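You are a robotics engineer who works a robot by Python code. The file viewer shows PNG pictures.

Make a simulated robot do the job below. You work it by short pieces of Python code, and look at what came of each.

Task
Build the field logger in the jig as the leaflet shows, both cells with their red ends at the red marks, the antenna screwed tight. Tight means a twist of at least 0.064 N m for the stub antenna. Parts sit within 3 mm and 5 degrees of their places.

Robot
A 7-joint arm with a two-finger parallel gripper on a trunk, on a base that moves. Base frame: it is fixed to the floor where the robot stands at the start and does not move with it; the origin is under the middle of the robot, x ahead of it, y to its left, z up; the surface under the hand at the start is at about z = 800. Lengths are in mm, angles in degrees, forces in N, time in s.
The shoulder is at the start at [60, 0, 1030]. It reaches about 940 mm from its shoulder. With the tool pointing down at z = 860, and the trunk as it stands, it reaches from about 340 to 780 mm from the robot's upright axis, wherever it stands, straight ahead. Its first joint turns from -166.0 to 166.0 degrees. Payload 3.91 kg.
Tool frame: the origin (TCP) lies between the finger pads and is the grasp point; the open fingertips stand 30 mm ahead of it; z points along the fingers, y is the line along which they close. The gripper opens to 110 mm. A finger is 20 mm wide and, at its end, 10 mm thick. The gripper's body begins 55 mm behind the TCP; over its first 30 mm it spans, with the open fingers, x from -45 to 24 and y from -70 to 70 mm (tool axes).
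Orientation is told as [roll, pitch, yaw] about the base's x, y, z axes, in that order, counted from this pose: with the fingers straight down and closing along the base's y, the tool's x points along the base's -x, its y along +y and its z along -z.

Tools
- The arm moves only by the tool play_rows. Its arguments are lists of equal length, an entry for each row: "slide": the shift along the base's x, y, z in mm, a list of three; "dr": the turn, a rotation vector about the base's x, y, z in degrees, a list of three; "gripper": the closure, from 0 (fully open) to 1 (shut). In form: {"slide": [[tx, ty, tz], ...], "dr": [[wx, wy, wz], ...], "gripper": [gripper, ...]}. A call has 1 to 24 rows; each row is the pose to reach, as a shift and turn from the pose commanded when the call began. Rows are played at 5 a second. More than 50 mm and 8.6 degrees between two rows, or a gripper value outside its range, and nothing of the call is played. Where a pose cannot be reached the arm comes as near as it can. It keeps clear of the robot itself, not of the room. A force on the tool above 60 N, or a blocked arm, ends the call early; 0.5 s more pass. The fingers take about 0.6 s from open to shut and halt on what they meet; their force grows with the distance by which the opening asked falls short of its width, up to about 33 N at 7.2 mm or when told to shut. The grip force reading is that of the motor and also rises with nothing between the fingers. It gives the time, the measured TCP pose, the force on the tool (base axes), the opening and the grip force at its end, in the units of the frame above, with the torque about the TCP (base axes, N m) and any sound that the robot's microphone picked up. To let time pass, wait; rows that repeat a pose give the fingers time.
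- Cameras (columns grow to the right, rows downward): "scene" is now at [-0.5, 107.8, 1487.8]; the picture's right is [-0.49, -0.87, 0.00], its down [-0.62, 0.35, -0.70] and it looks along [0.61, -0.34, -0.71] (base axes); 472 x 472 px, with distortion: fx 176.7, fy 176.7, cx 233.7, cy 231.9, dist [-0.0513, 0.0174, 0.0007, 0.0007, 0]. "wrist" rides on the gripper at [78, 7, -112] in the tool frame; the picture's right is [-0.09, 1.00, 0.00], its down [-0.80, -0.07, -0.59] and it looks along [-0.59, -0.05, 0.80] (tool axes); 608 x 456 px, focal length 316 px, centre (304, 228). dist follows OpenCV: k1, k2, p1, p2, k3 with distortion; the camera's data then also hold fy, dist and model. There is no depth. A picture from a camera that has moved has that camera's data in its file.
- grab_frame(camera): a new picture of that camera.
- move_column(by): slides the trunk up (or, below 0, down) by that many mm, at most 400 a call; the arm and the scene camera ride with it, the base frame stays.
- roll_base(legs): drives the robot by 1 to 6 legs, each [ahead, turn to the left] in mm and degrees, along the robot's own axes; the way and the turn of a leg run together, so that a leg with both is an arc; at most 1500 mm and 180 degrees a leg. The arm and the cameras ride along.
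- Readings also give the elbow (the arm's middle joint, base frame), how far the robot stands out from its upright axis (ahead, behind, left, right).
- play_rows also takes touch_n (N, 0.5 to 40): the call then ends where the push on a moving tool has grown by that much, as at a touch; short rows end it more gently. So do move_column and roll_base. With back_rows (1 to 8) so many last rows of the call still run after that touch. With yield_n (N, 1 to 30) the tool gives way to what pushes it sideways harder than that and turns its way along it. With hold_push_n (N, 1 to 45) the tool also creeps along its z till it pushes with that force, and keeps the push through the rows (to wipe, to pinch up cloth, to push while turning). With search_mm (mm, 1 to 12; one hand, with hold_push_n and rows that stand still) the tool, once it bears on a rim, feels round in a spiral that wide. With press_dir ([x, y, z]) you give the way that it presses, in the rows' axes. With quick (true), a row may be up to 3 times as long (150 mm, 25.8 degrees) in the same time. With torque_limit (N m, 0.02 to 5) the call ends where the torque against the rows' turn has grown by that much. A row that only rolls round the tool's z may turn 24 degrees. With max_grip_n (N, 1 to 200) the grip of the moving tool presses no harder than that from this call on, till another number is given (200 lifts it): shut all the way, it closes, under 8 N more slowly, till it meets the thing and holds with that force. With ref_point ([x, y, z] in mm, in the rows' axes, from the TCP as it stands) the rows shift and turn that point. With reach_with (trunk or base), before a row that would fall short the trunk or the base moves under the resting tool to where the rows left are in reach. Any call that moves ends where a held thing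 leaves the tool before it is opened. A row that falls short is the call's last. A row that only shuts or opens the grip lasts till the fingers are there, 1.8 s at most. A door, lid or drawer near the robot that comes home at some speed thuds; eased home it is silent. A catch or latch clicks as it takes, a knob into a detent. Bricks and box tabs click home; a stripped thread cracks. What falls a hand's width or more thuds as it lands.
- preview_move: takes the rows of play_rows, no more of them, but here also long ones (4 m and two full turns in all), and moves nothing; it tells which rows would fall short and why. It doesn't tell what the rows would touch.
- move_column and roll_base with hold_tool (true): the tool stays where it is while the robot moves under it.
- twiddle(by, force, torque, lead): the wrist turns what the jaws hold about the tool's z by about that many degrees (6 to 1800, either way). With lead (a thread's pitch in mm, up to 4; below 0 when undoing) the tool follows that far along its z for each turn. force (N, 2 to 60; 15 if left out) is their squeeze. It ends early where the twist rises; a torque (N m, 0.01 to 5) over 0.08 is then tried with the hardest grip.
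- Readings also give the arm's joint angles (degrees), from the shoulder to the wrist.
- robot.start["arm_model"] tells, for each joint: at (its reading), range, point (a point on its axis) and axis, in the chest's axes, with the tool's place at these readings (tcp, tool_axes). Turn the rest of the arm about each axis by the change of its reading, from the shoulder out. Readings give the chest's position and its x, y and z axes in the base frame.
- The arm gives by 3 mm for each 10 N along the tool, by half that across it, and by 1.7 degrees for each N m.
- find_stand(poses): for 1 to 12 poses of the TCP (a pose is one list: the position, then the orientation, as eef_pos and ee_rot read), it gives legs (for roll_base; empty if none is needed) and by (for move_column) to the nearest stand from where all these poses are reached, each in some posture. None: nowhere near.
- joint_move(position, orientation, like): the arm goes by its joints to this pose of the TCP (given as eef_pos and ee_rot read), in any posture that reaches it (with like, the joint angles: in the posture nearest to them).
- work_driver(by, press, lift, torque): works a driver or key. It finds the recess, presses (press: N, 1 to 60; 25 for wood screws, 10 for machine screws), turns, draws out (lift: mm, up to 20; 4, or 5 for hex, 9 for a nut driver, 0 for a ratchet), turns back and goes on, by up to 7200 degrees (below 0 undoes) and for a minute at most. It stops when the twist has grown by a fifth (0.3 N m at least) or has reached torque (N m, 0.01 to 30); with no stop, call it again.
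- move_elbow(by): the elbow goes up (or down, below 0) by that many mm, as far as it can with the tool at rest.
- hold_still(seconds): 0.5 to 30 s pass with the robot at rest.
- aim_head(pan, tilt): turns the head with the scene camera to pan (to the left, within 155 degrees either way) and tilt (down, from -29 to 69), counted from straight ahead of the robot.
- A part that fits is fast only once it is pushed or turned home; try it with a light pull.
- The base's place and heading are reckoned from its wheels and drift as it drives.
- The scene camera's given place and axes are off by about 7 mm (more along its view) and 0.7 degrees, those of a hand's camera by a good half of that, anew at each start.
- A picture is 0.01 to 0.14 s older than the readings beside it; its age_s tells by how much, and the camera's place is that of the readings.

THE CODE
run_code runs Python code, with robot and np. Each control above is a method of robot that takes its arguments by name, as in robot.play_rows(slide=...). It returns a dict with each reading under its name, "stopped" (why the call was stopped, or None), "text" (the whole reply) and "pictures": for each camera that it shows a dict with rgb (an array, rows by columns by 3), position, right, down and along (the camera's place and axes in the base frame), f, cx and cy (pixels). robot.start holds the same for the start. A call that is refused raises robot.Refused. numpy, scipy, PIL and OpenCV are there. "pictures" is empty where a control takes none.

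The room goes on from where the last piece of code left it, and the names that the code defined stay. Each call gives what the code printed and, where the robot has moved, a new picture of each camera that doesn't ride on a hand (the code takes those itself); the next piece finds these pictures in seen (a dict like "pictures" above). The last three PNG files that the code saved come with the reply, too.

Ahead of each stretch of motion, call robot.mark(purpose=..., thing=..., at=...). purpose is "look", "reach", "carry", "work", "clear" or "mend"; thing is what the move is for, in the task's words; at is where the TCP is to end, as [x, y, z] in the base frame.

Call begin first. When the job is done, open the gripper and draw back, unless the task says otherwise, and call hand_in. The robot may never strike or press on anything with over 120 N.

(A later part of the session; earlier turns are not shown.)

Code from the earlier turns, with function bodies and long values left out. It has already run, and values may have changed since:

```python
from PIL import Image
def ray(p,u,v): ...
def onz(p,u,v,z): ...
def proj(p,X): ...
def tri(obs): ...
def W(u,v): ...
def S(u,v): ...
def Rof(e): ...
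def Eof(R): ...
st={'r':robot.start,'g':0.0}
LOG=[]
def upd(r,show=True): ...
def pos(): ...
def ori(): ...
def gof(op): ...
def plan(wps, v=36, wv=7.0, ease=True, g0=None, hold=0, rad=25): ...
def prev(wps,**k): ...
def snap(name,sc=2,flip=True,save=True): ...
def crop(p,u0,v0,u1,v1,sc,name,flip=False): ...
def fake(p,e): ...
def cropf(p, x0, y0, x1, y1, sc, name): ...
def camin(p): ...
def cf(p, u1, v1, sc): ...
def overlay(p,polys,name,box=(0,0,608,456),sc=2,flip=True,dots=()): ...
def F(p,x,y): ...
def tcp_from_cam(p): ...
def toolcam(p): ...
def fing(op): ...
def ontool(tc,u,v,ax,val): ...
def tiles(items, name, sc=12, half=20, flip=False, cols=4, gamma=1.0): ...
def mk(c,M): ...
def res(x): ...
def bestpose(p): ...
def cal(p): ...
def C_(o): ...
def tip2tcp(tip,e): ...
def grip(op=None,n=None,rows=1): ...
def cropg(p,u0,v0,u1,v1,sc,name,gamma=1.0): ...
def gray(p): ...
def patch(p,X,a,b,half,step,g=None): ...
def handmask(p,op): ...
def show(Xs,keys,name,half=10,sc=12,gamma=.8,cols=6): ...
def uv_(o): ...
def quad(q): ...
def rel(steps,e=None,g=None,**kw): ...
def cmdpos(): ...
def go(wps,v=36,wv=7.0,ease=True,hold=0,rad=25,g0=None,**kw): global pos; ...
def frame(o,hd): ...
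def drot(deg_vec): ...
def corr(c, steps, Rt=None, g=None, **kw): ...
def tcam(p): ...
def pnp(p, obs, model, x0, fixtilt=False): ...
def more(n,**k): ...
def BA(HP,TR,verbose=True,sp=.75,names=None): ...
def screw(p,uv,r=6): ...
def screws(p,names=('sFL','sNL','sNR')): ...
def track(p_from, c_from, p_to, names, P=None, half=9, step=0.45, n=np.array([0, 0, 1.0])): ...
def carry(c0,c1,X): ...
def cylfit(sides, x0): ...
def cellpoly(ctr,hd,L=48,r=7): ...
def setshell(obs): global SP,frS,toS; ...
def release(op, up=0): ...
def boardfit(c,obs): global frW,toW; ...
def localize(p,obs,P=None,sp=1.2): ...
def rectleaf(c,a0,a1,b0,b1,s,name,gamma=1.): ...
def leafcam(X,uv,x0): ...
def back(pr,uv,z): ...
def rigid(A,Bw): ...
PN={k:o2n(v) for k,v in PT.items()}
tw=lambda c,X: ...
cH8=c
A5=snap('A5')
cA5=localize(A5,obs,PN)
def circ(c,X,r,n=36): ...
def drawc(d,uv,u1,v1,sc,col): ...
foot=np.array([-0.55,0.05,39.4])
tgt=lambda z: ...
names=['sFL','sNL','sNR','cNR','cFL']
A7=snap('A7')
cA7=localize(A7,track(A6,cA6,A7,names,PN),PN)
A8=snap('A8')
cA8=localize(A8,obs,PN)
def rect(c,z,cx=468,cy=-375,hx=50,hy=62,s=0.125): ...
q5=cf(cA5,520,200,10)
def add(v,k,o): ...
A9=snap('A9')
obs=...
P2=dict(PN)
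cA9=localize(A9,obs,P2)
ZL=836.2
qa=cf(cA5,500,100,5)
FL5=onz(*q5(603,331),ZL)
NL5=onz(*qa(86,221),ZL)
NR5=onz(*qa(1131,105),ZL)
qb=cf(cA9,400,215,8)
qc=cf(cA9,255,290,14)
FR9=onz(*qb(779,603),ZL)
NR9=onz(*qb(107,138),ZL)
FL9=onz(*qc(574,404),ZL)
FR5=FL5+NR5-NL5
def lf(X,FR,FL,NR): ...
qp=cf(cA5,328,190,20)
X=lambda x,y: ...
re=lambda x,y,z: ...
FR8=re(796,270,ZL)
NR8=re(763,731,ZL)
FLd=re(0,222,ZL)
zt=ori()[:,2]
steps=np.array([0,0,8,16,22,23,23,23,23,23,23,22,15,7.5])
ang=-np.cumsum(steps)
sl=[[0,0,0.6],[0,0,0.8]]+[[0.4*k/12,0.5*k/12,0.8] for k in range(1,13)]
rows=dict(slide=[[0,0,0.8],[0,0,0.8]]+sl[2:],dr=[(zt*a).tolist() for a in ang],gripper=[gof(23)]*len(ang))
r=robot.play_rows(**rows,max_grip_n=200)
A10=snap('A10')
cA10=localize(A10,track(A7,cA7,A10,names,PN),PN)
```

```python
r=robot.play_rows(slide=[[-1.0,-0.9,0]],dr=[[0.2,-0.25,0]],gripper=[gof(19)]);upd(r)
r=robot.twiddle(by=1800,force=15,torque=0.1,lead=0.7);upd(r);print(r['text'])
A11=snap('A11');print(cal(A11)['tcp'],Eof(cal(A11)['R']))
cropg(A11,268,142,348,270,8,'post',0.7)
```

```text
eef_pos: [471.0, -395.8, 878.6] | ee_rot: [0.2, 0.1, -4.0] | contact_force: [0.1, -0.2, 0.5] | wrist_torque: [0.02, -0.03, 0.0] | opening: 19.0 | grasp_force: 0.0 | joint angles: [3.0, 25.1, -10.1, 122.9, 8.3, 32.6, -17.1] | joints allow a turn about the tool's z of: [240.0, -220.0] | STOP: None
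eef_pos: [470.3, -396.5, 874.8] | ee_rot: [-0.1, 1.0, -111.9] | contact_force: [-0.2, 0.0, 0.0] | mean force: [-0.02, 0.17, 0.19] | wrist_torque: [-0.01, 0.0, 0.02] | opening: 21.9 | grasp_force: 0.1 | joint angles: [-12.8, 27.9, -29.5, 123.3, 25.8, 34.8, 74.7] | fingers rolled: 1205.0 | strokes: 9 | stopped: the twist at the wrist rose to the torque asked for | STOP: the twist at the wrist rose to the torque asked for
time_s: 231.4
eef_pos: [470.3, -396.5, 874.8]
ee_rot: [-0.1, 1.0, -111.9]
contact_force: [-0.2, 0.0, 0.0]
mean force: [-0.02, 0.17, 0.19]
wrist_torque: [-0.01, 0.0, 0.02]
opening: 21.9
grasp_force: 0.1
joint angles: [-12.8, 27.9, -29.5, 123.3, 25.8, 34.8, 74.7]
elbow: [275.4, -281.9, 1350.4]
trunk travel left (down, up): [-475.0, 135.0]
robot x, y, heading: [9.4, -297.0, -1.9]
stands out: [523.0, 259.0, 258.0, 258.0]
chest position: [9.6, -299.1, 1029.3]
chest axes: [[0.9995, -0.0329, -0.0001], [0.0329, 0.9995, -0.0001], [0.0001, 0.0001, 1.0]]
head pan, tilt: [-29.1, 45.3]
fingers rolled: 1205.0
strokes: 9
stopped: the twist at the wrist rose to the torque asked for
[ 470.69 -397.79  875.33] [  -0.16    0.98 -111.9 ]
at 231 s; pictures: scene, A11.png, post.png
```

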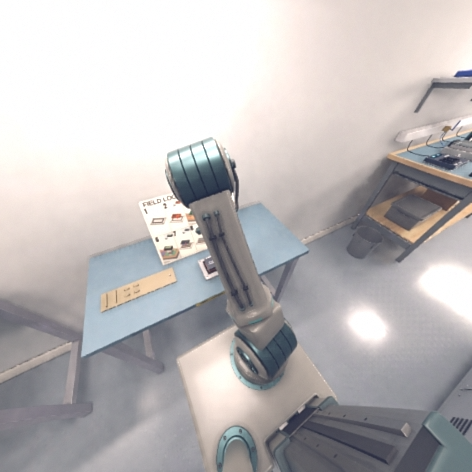

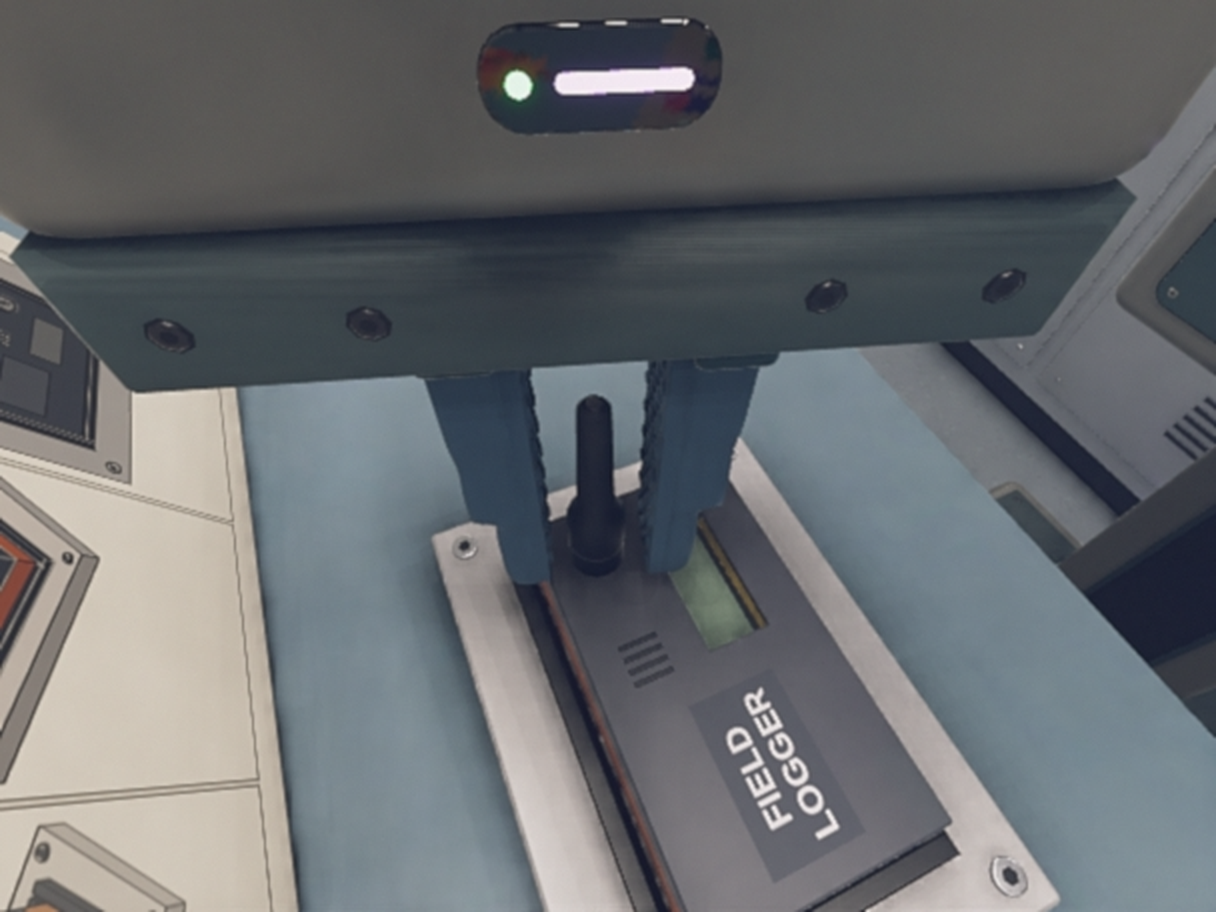

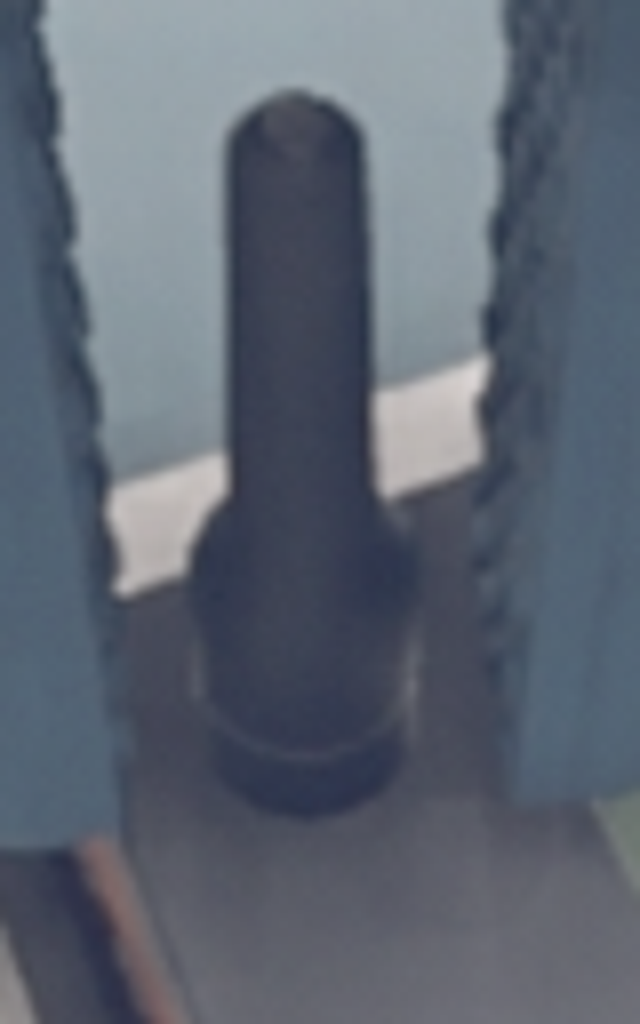

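```python
st['g']=gof(22)
P2['sFR']=np.array([500.6,-429.6,810.8])
obs={'sFR':screw(A11,F(A11,464,547)[1:]),'sNL':screw(A11,F(A11,1010,877)[1:]),'cNL':F(A11,1061,898)}
cA11=localize(A11,obs,P2)
q=cf(cA11,348,270,8)
print('foot edge at lid z',onz(*q(308,817),ZL))
# antenna tip and foot, by intersecting rays with the post's vertical axis
ax=np.array([472.9,-397.4])
def zon(o,r=0):
    c=o[0];d=ray(*o);p=np.array(c['position']);t=((ax-p[:2])@d[:2])/(d[:2]@d[:2])-r/np.linalg.norm(d[:2]);return p+t*d
print('tip now',zon(q(296,128)),'foot now',zon(q(308,817),6.4))
q10=cf(cA10,348,270,8);print('tip before',zon(q10(316,122)),'foot before',zon(q10(320,828),6.4))
print('lid NL',onz(*F(cA11,949,820),ZL),NL5)
print([l for t in LOG[-6:] for l in t.split('\n') if 'heard' in l])
im=Image.fromarray(rect(cA11,ZL));im.save('r11.png');Image.fromarray(rect(cA10,ZL)).save('r10.png')
```

```text
loc [ 1.11  1.73  0.86  0.   -0.01 -0.12] n 3 max px 0.28 tcp [ 471.8  -396.06  876.2 ] [  -0.15    0.99 -112.02]
foot edge at lid z [ 474.02 -391.35  836.2 ]
tip now [ 471.4  -396.68  897.08] foot now [ 474.22 -390.93  837.2 ]
tip before [ 472.84 -397.78  898.57] foot before [ 466.53 -396.71  837.3 ]
lid NL [ 433.85 -309.67  836.2 ] [ 433.2  -308.86  836.2 ]
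[]
at 231 s; pictures: r11.png, r10.png
```

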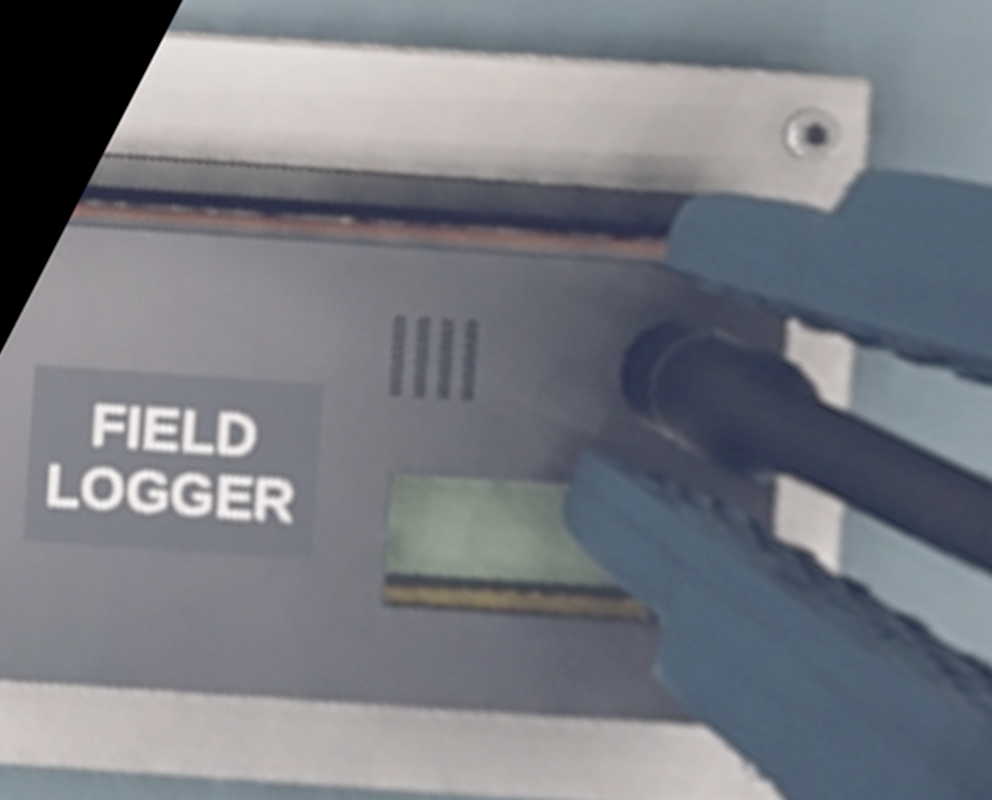

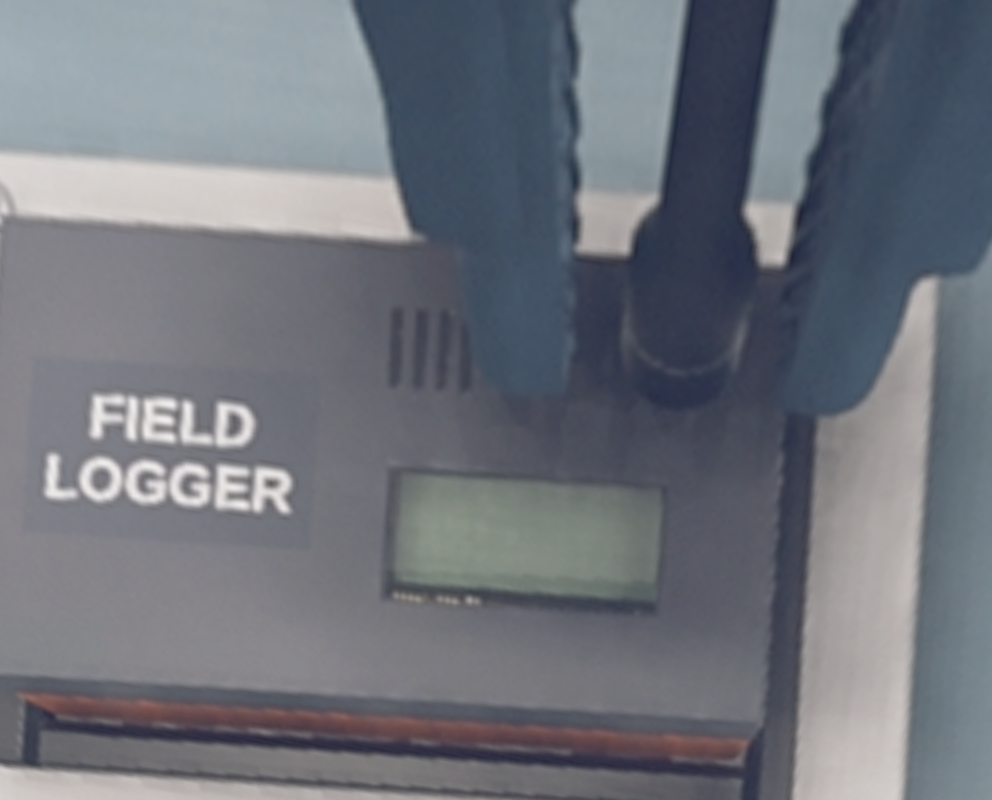

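```python
p=pos()
robot.mark(purpose='clear',thing='stub antenna',at=[455,-370,985])
go([(p+[0,0,15],None,gof(36)),(p+[0,0,78],None,gof(80)),([455,-370,985],None,0.0)],v=26,rad=14)
A12=snap('A12')
cropg(A12,200,40,420,220,5,'fin',0.7)
print([l for t in LOG for l in t.split('\n') if 'heard' in l])
```

```text
eef_pos: [453.0, -370.2, 985.2] | ee_rot: [-0.3, 1.3, -111.9] | contact_force: [-0.3, 0.2, 0.9] | wrist_torque: [0.0, -0.01, -0.02] | opening: 109.8 | grasp_force: 0.0 | joint angles: [-24.3, 12.5, -37.1, 121.9, 11.6, 48.8, 90.2] | joints allow a turn about the tool's z of: [130.0, -270.0] | STOP: None
['heard: snap', 'heard: snap', 'heard: snap', 'heard: snap', 'heard: snap']
at 233 s; pictures: scene, A12.png, fin.png
```

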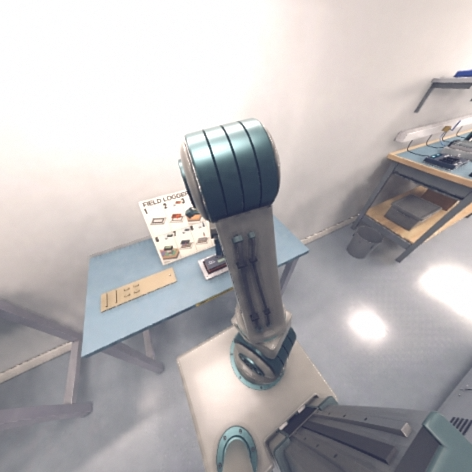

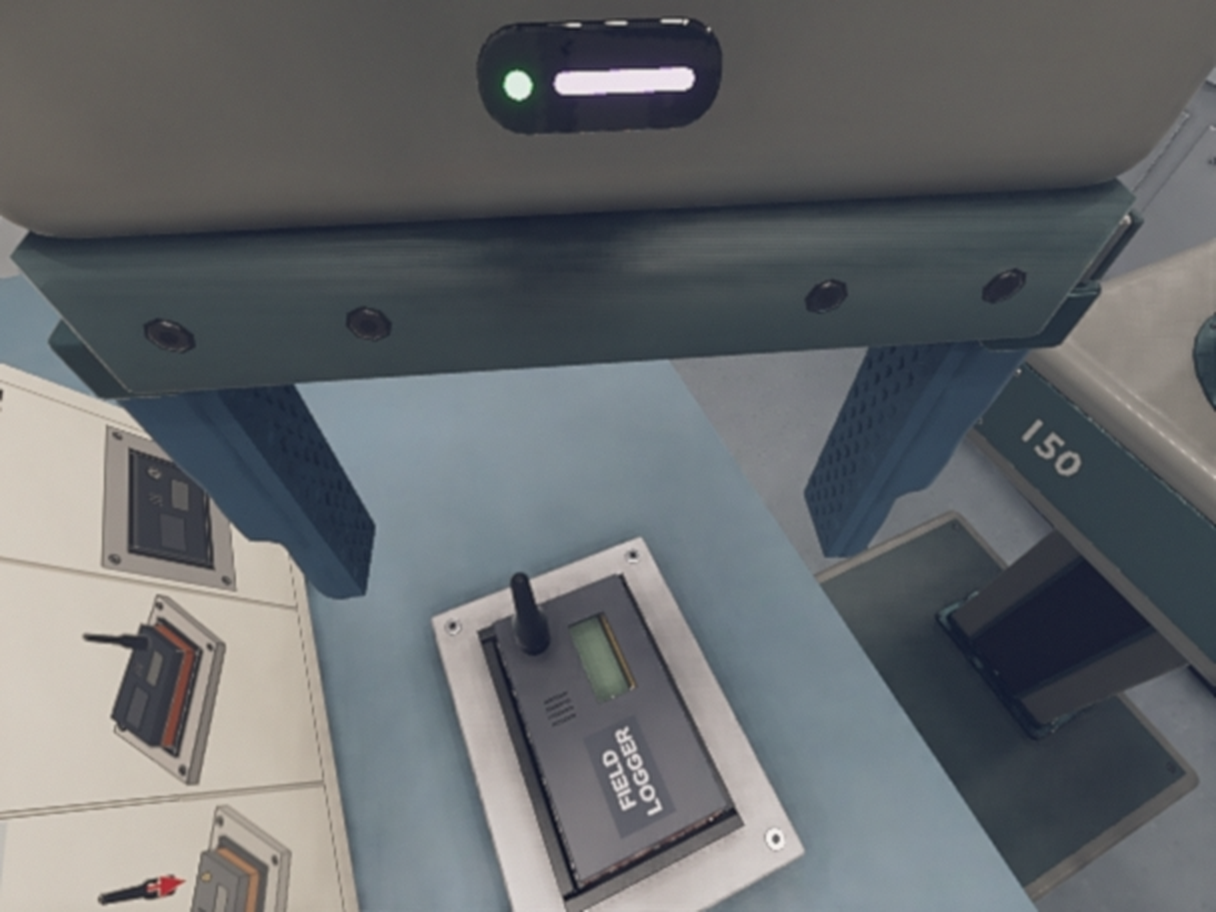

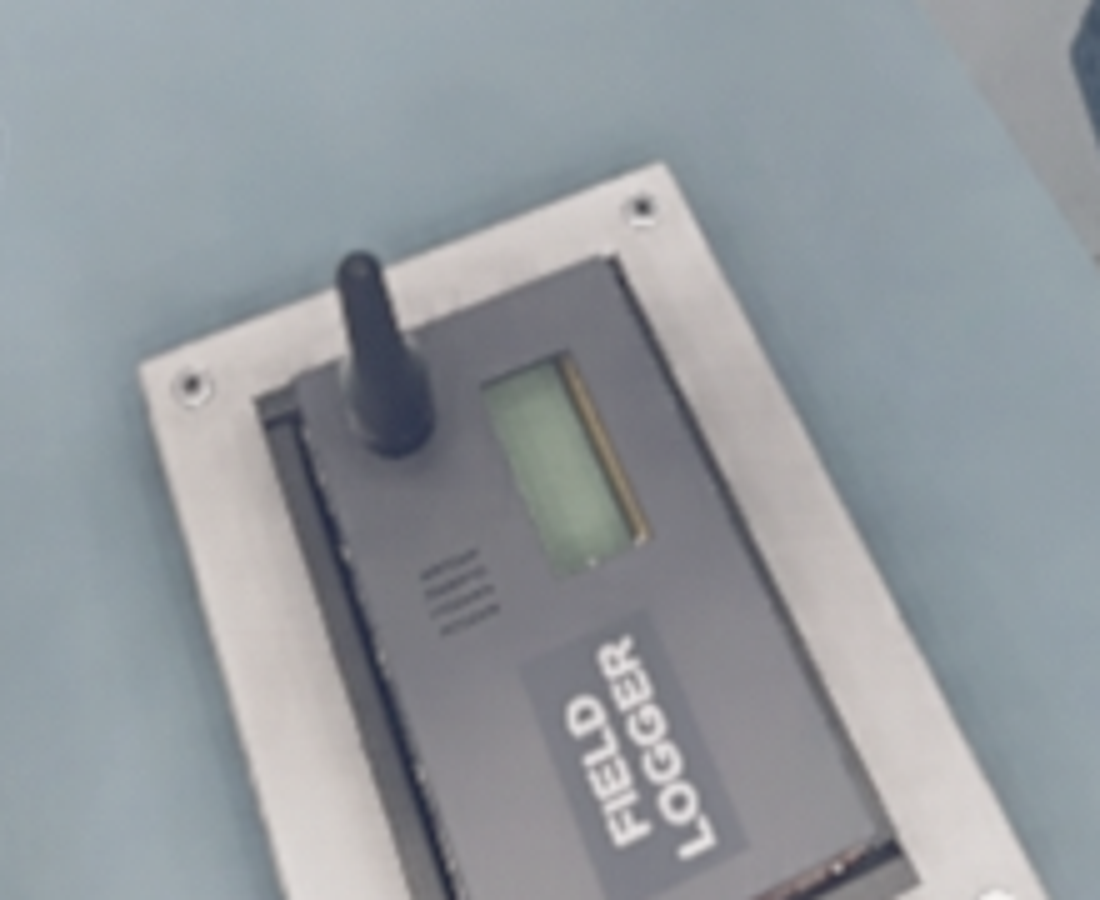

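```python
obs={'sFR':screw(A12,F(A12,453,627)[1:],4),'sNR':screw(A12,F(A12,633,555)[1:],4),'sNL':screw(A12,F(A12,775,839)[1:],4),'cNL':F(A12,805,852),'cNR':F(A12,641,537)}
cA12=localize(A12,obs,P2)
q=cf(cA12,420,220,5)
for n,xy,ref in (('FR',(295,379),FR5),('NR',(603,254),NR5),('NL',(893,836),NL5)):
    print(n,onz(*q(*xy),ZL)-ref)
print('antenna tip',onz(*q(357,268),896.5),'foot edge',onz(*q(394,459),ZL))
print('tip triangulated',tri([q(357,268),cf(cA11,348,270,8)(296,128)]))
```

```text
loc [ 0.89  1.22  0.48  0.01 -0.02 -0.08] n 5 max px 0.3 tcp [ 454.85 -370.47  986.55] [  -0.28    1.24 -112.  ]
FR [-0.43  0.45  0.  ]
NR [-0.5   0.27  0.  ]
NL [-1.75  0.95  0.  ]
antenna tip [ 471.18 -397.22  896.5 ] foot edge [ 474.04 -391.2   836.2 ]
tip triangulated (array([ 471.15, -397.27,  896.34]), [array([-0., -0.]), array([0.1, 0. ])])
at 233 s; pictures: none, as the robot has not moved
```

Request:
hand_in()

```text
Handed in.
```

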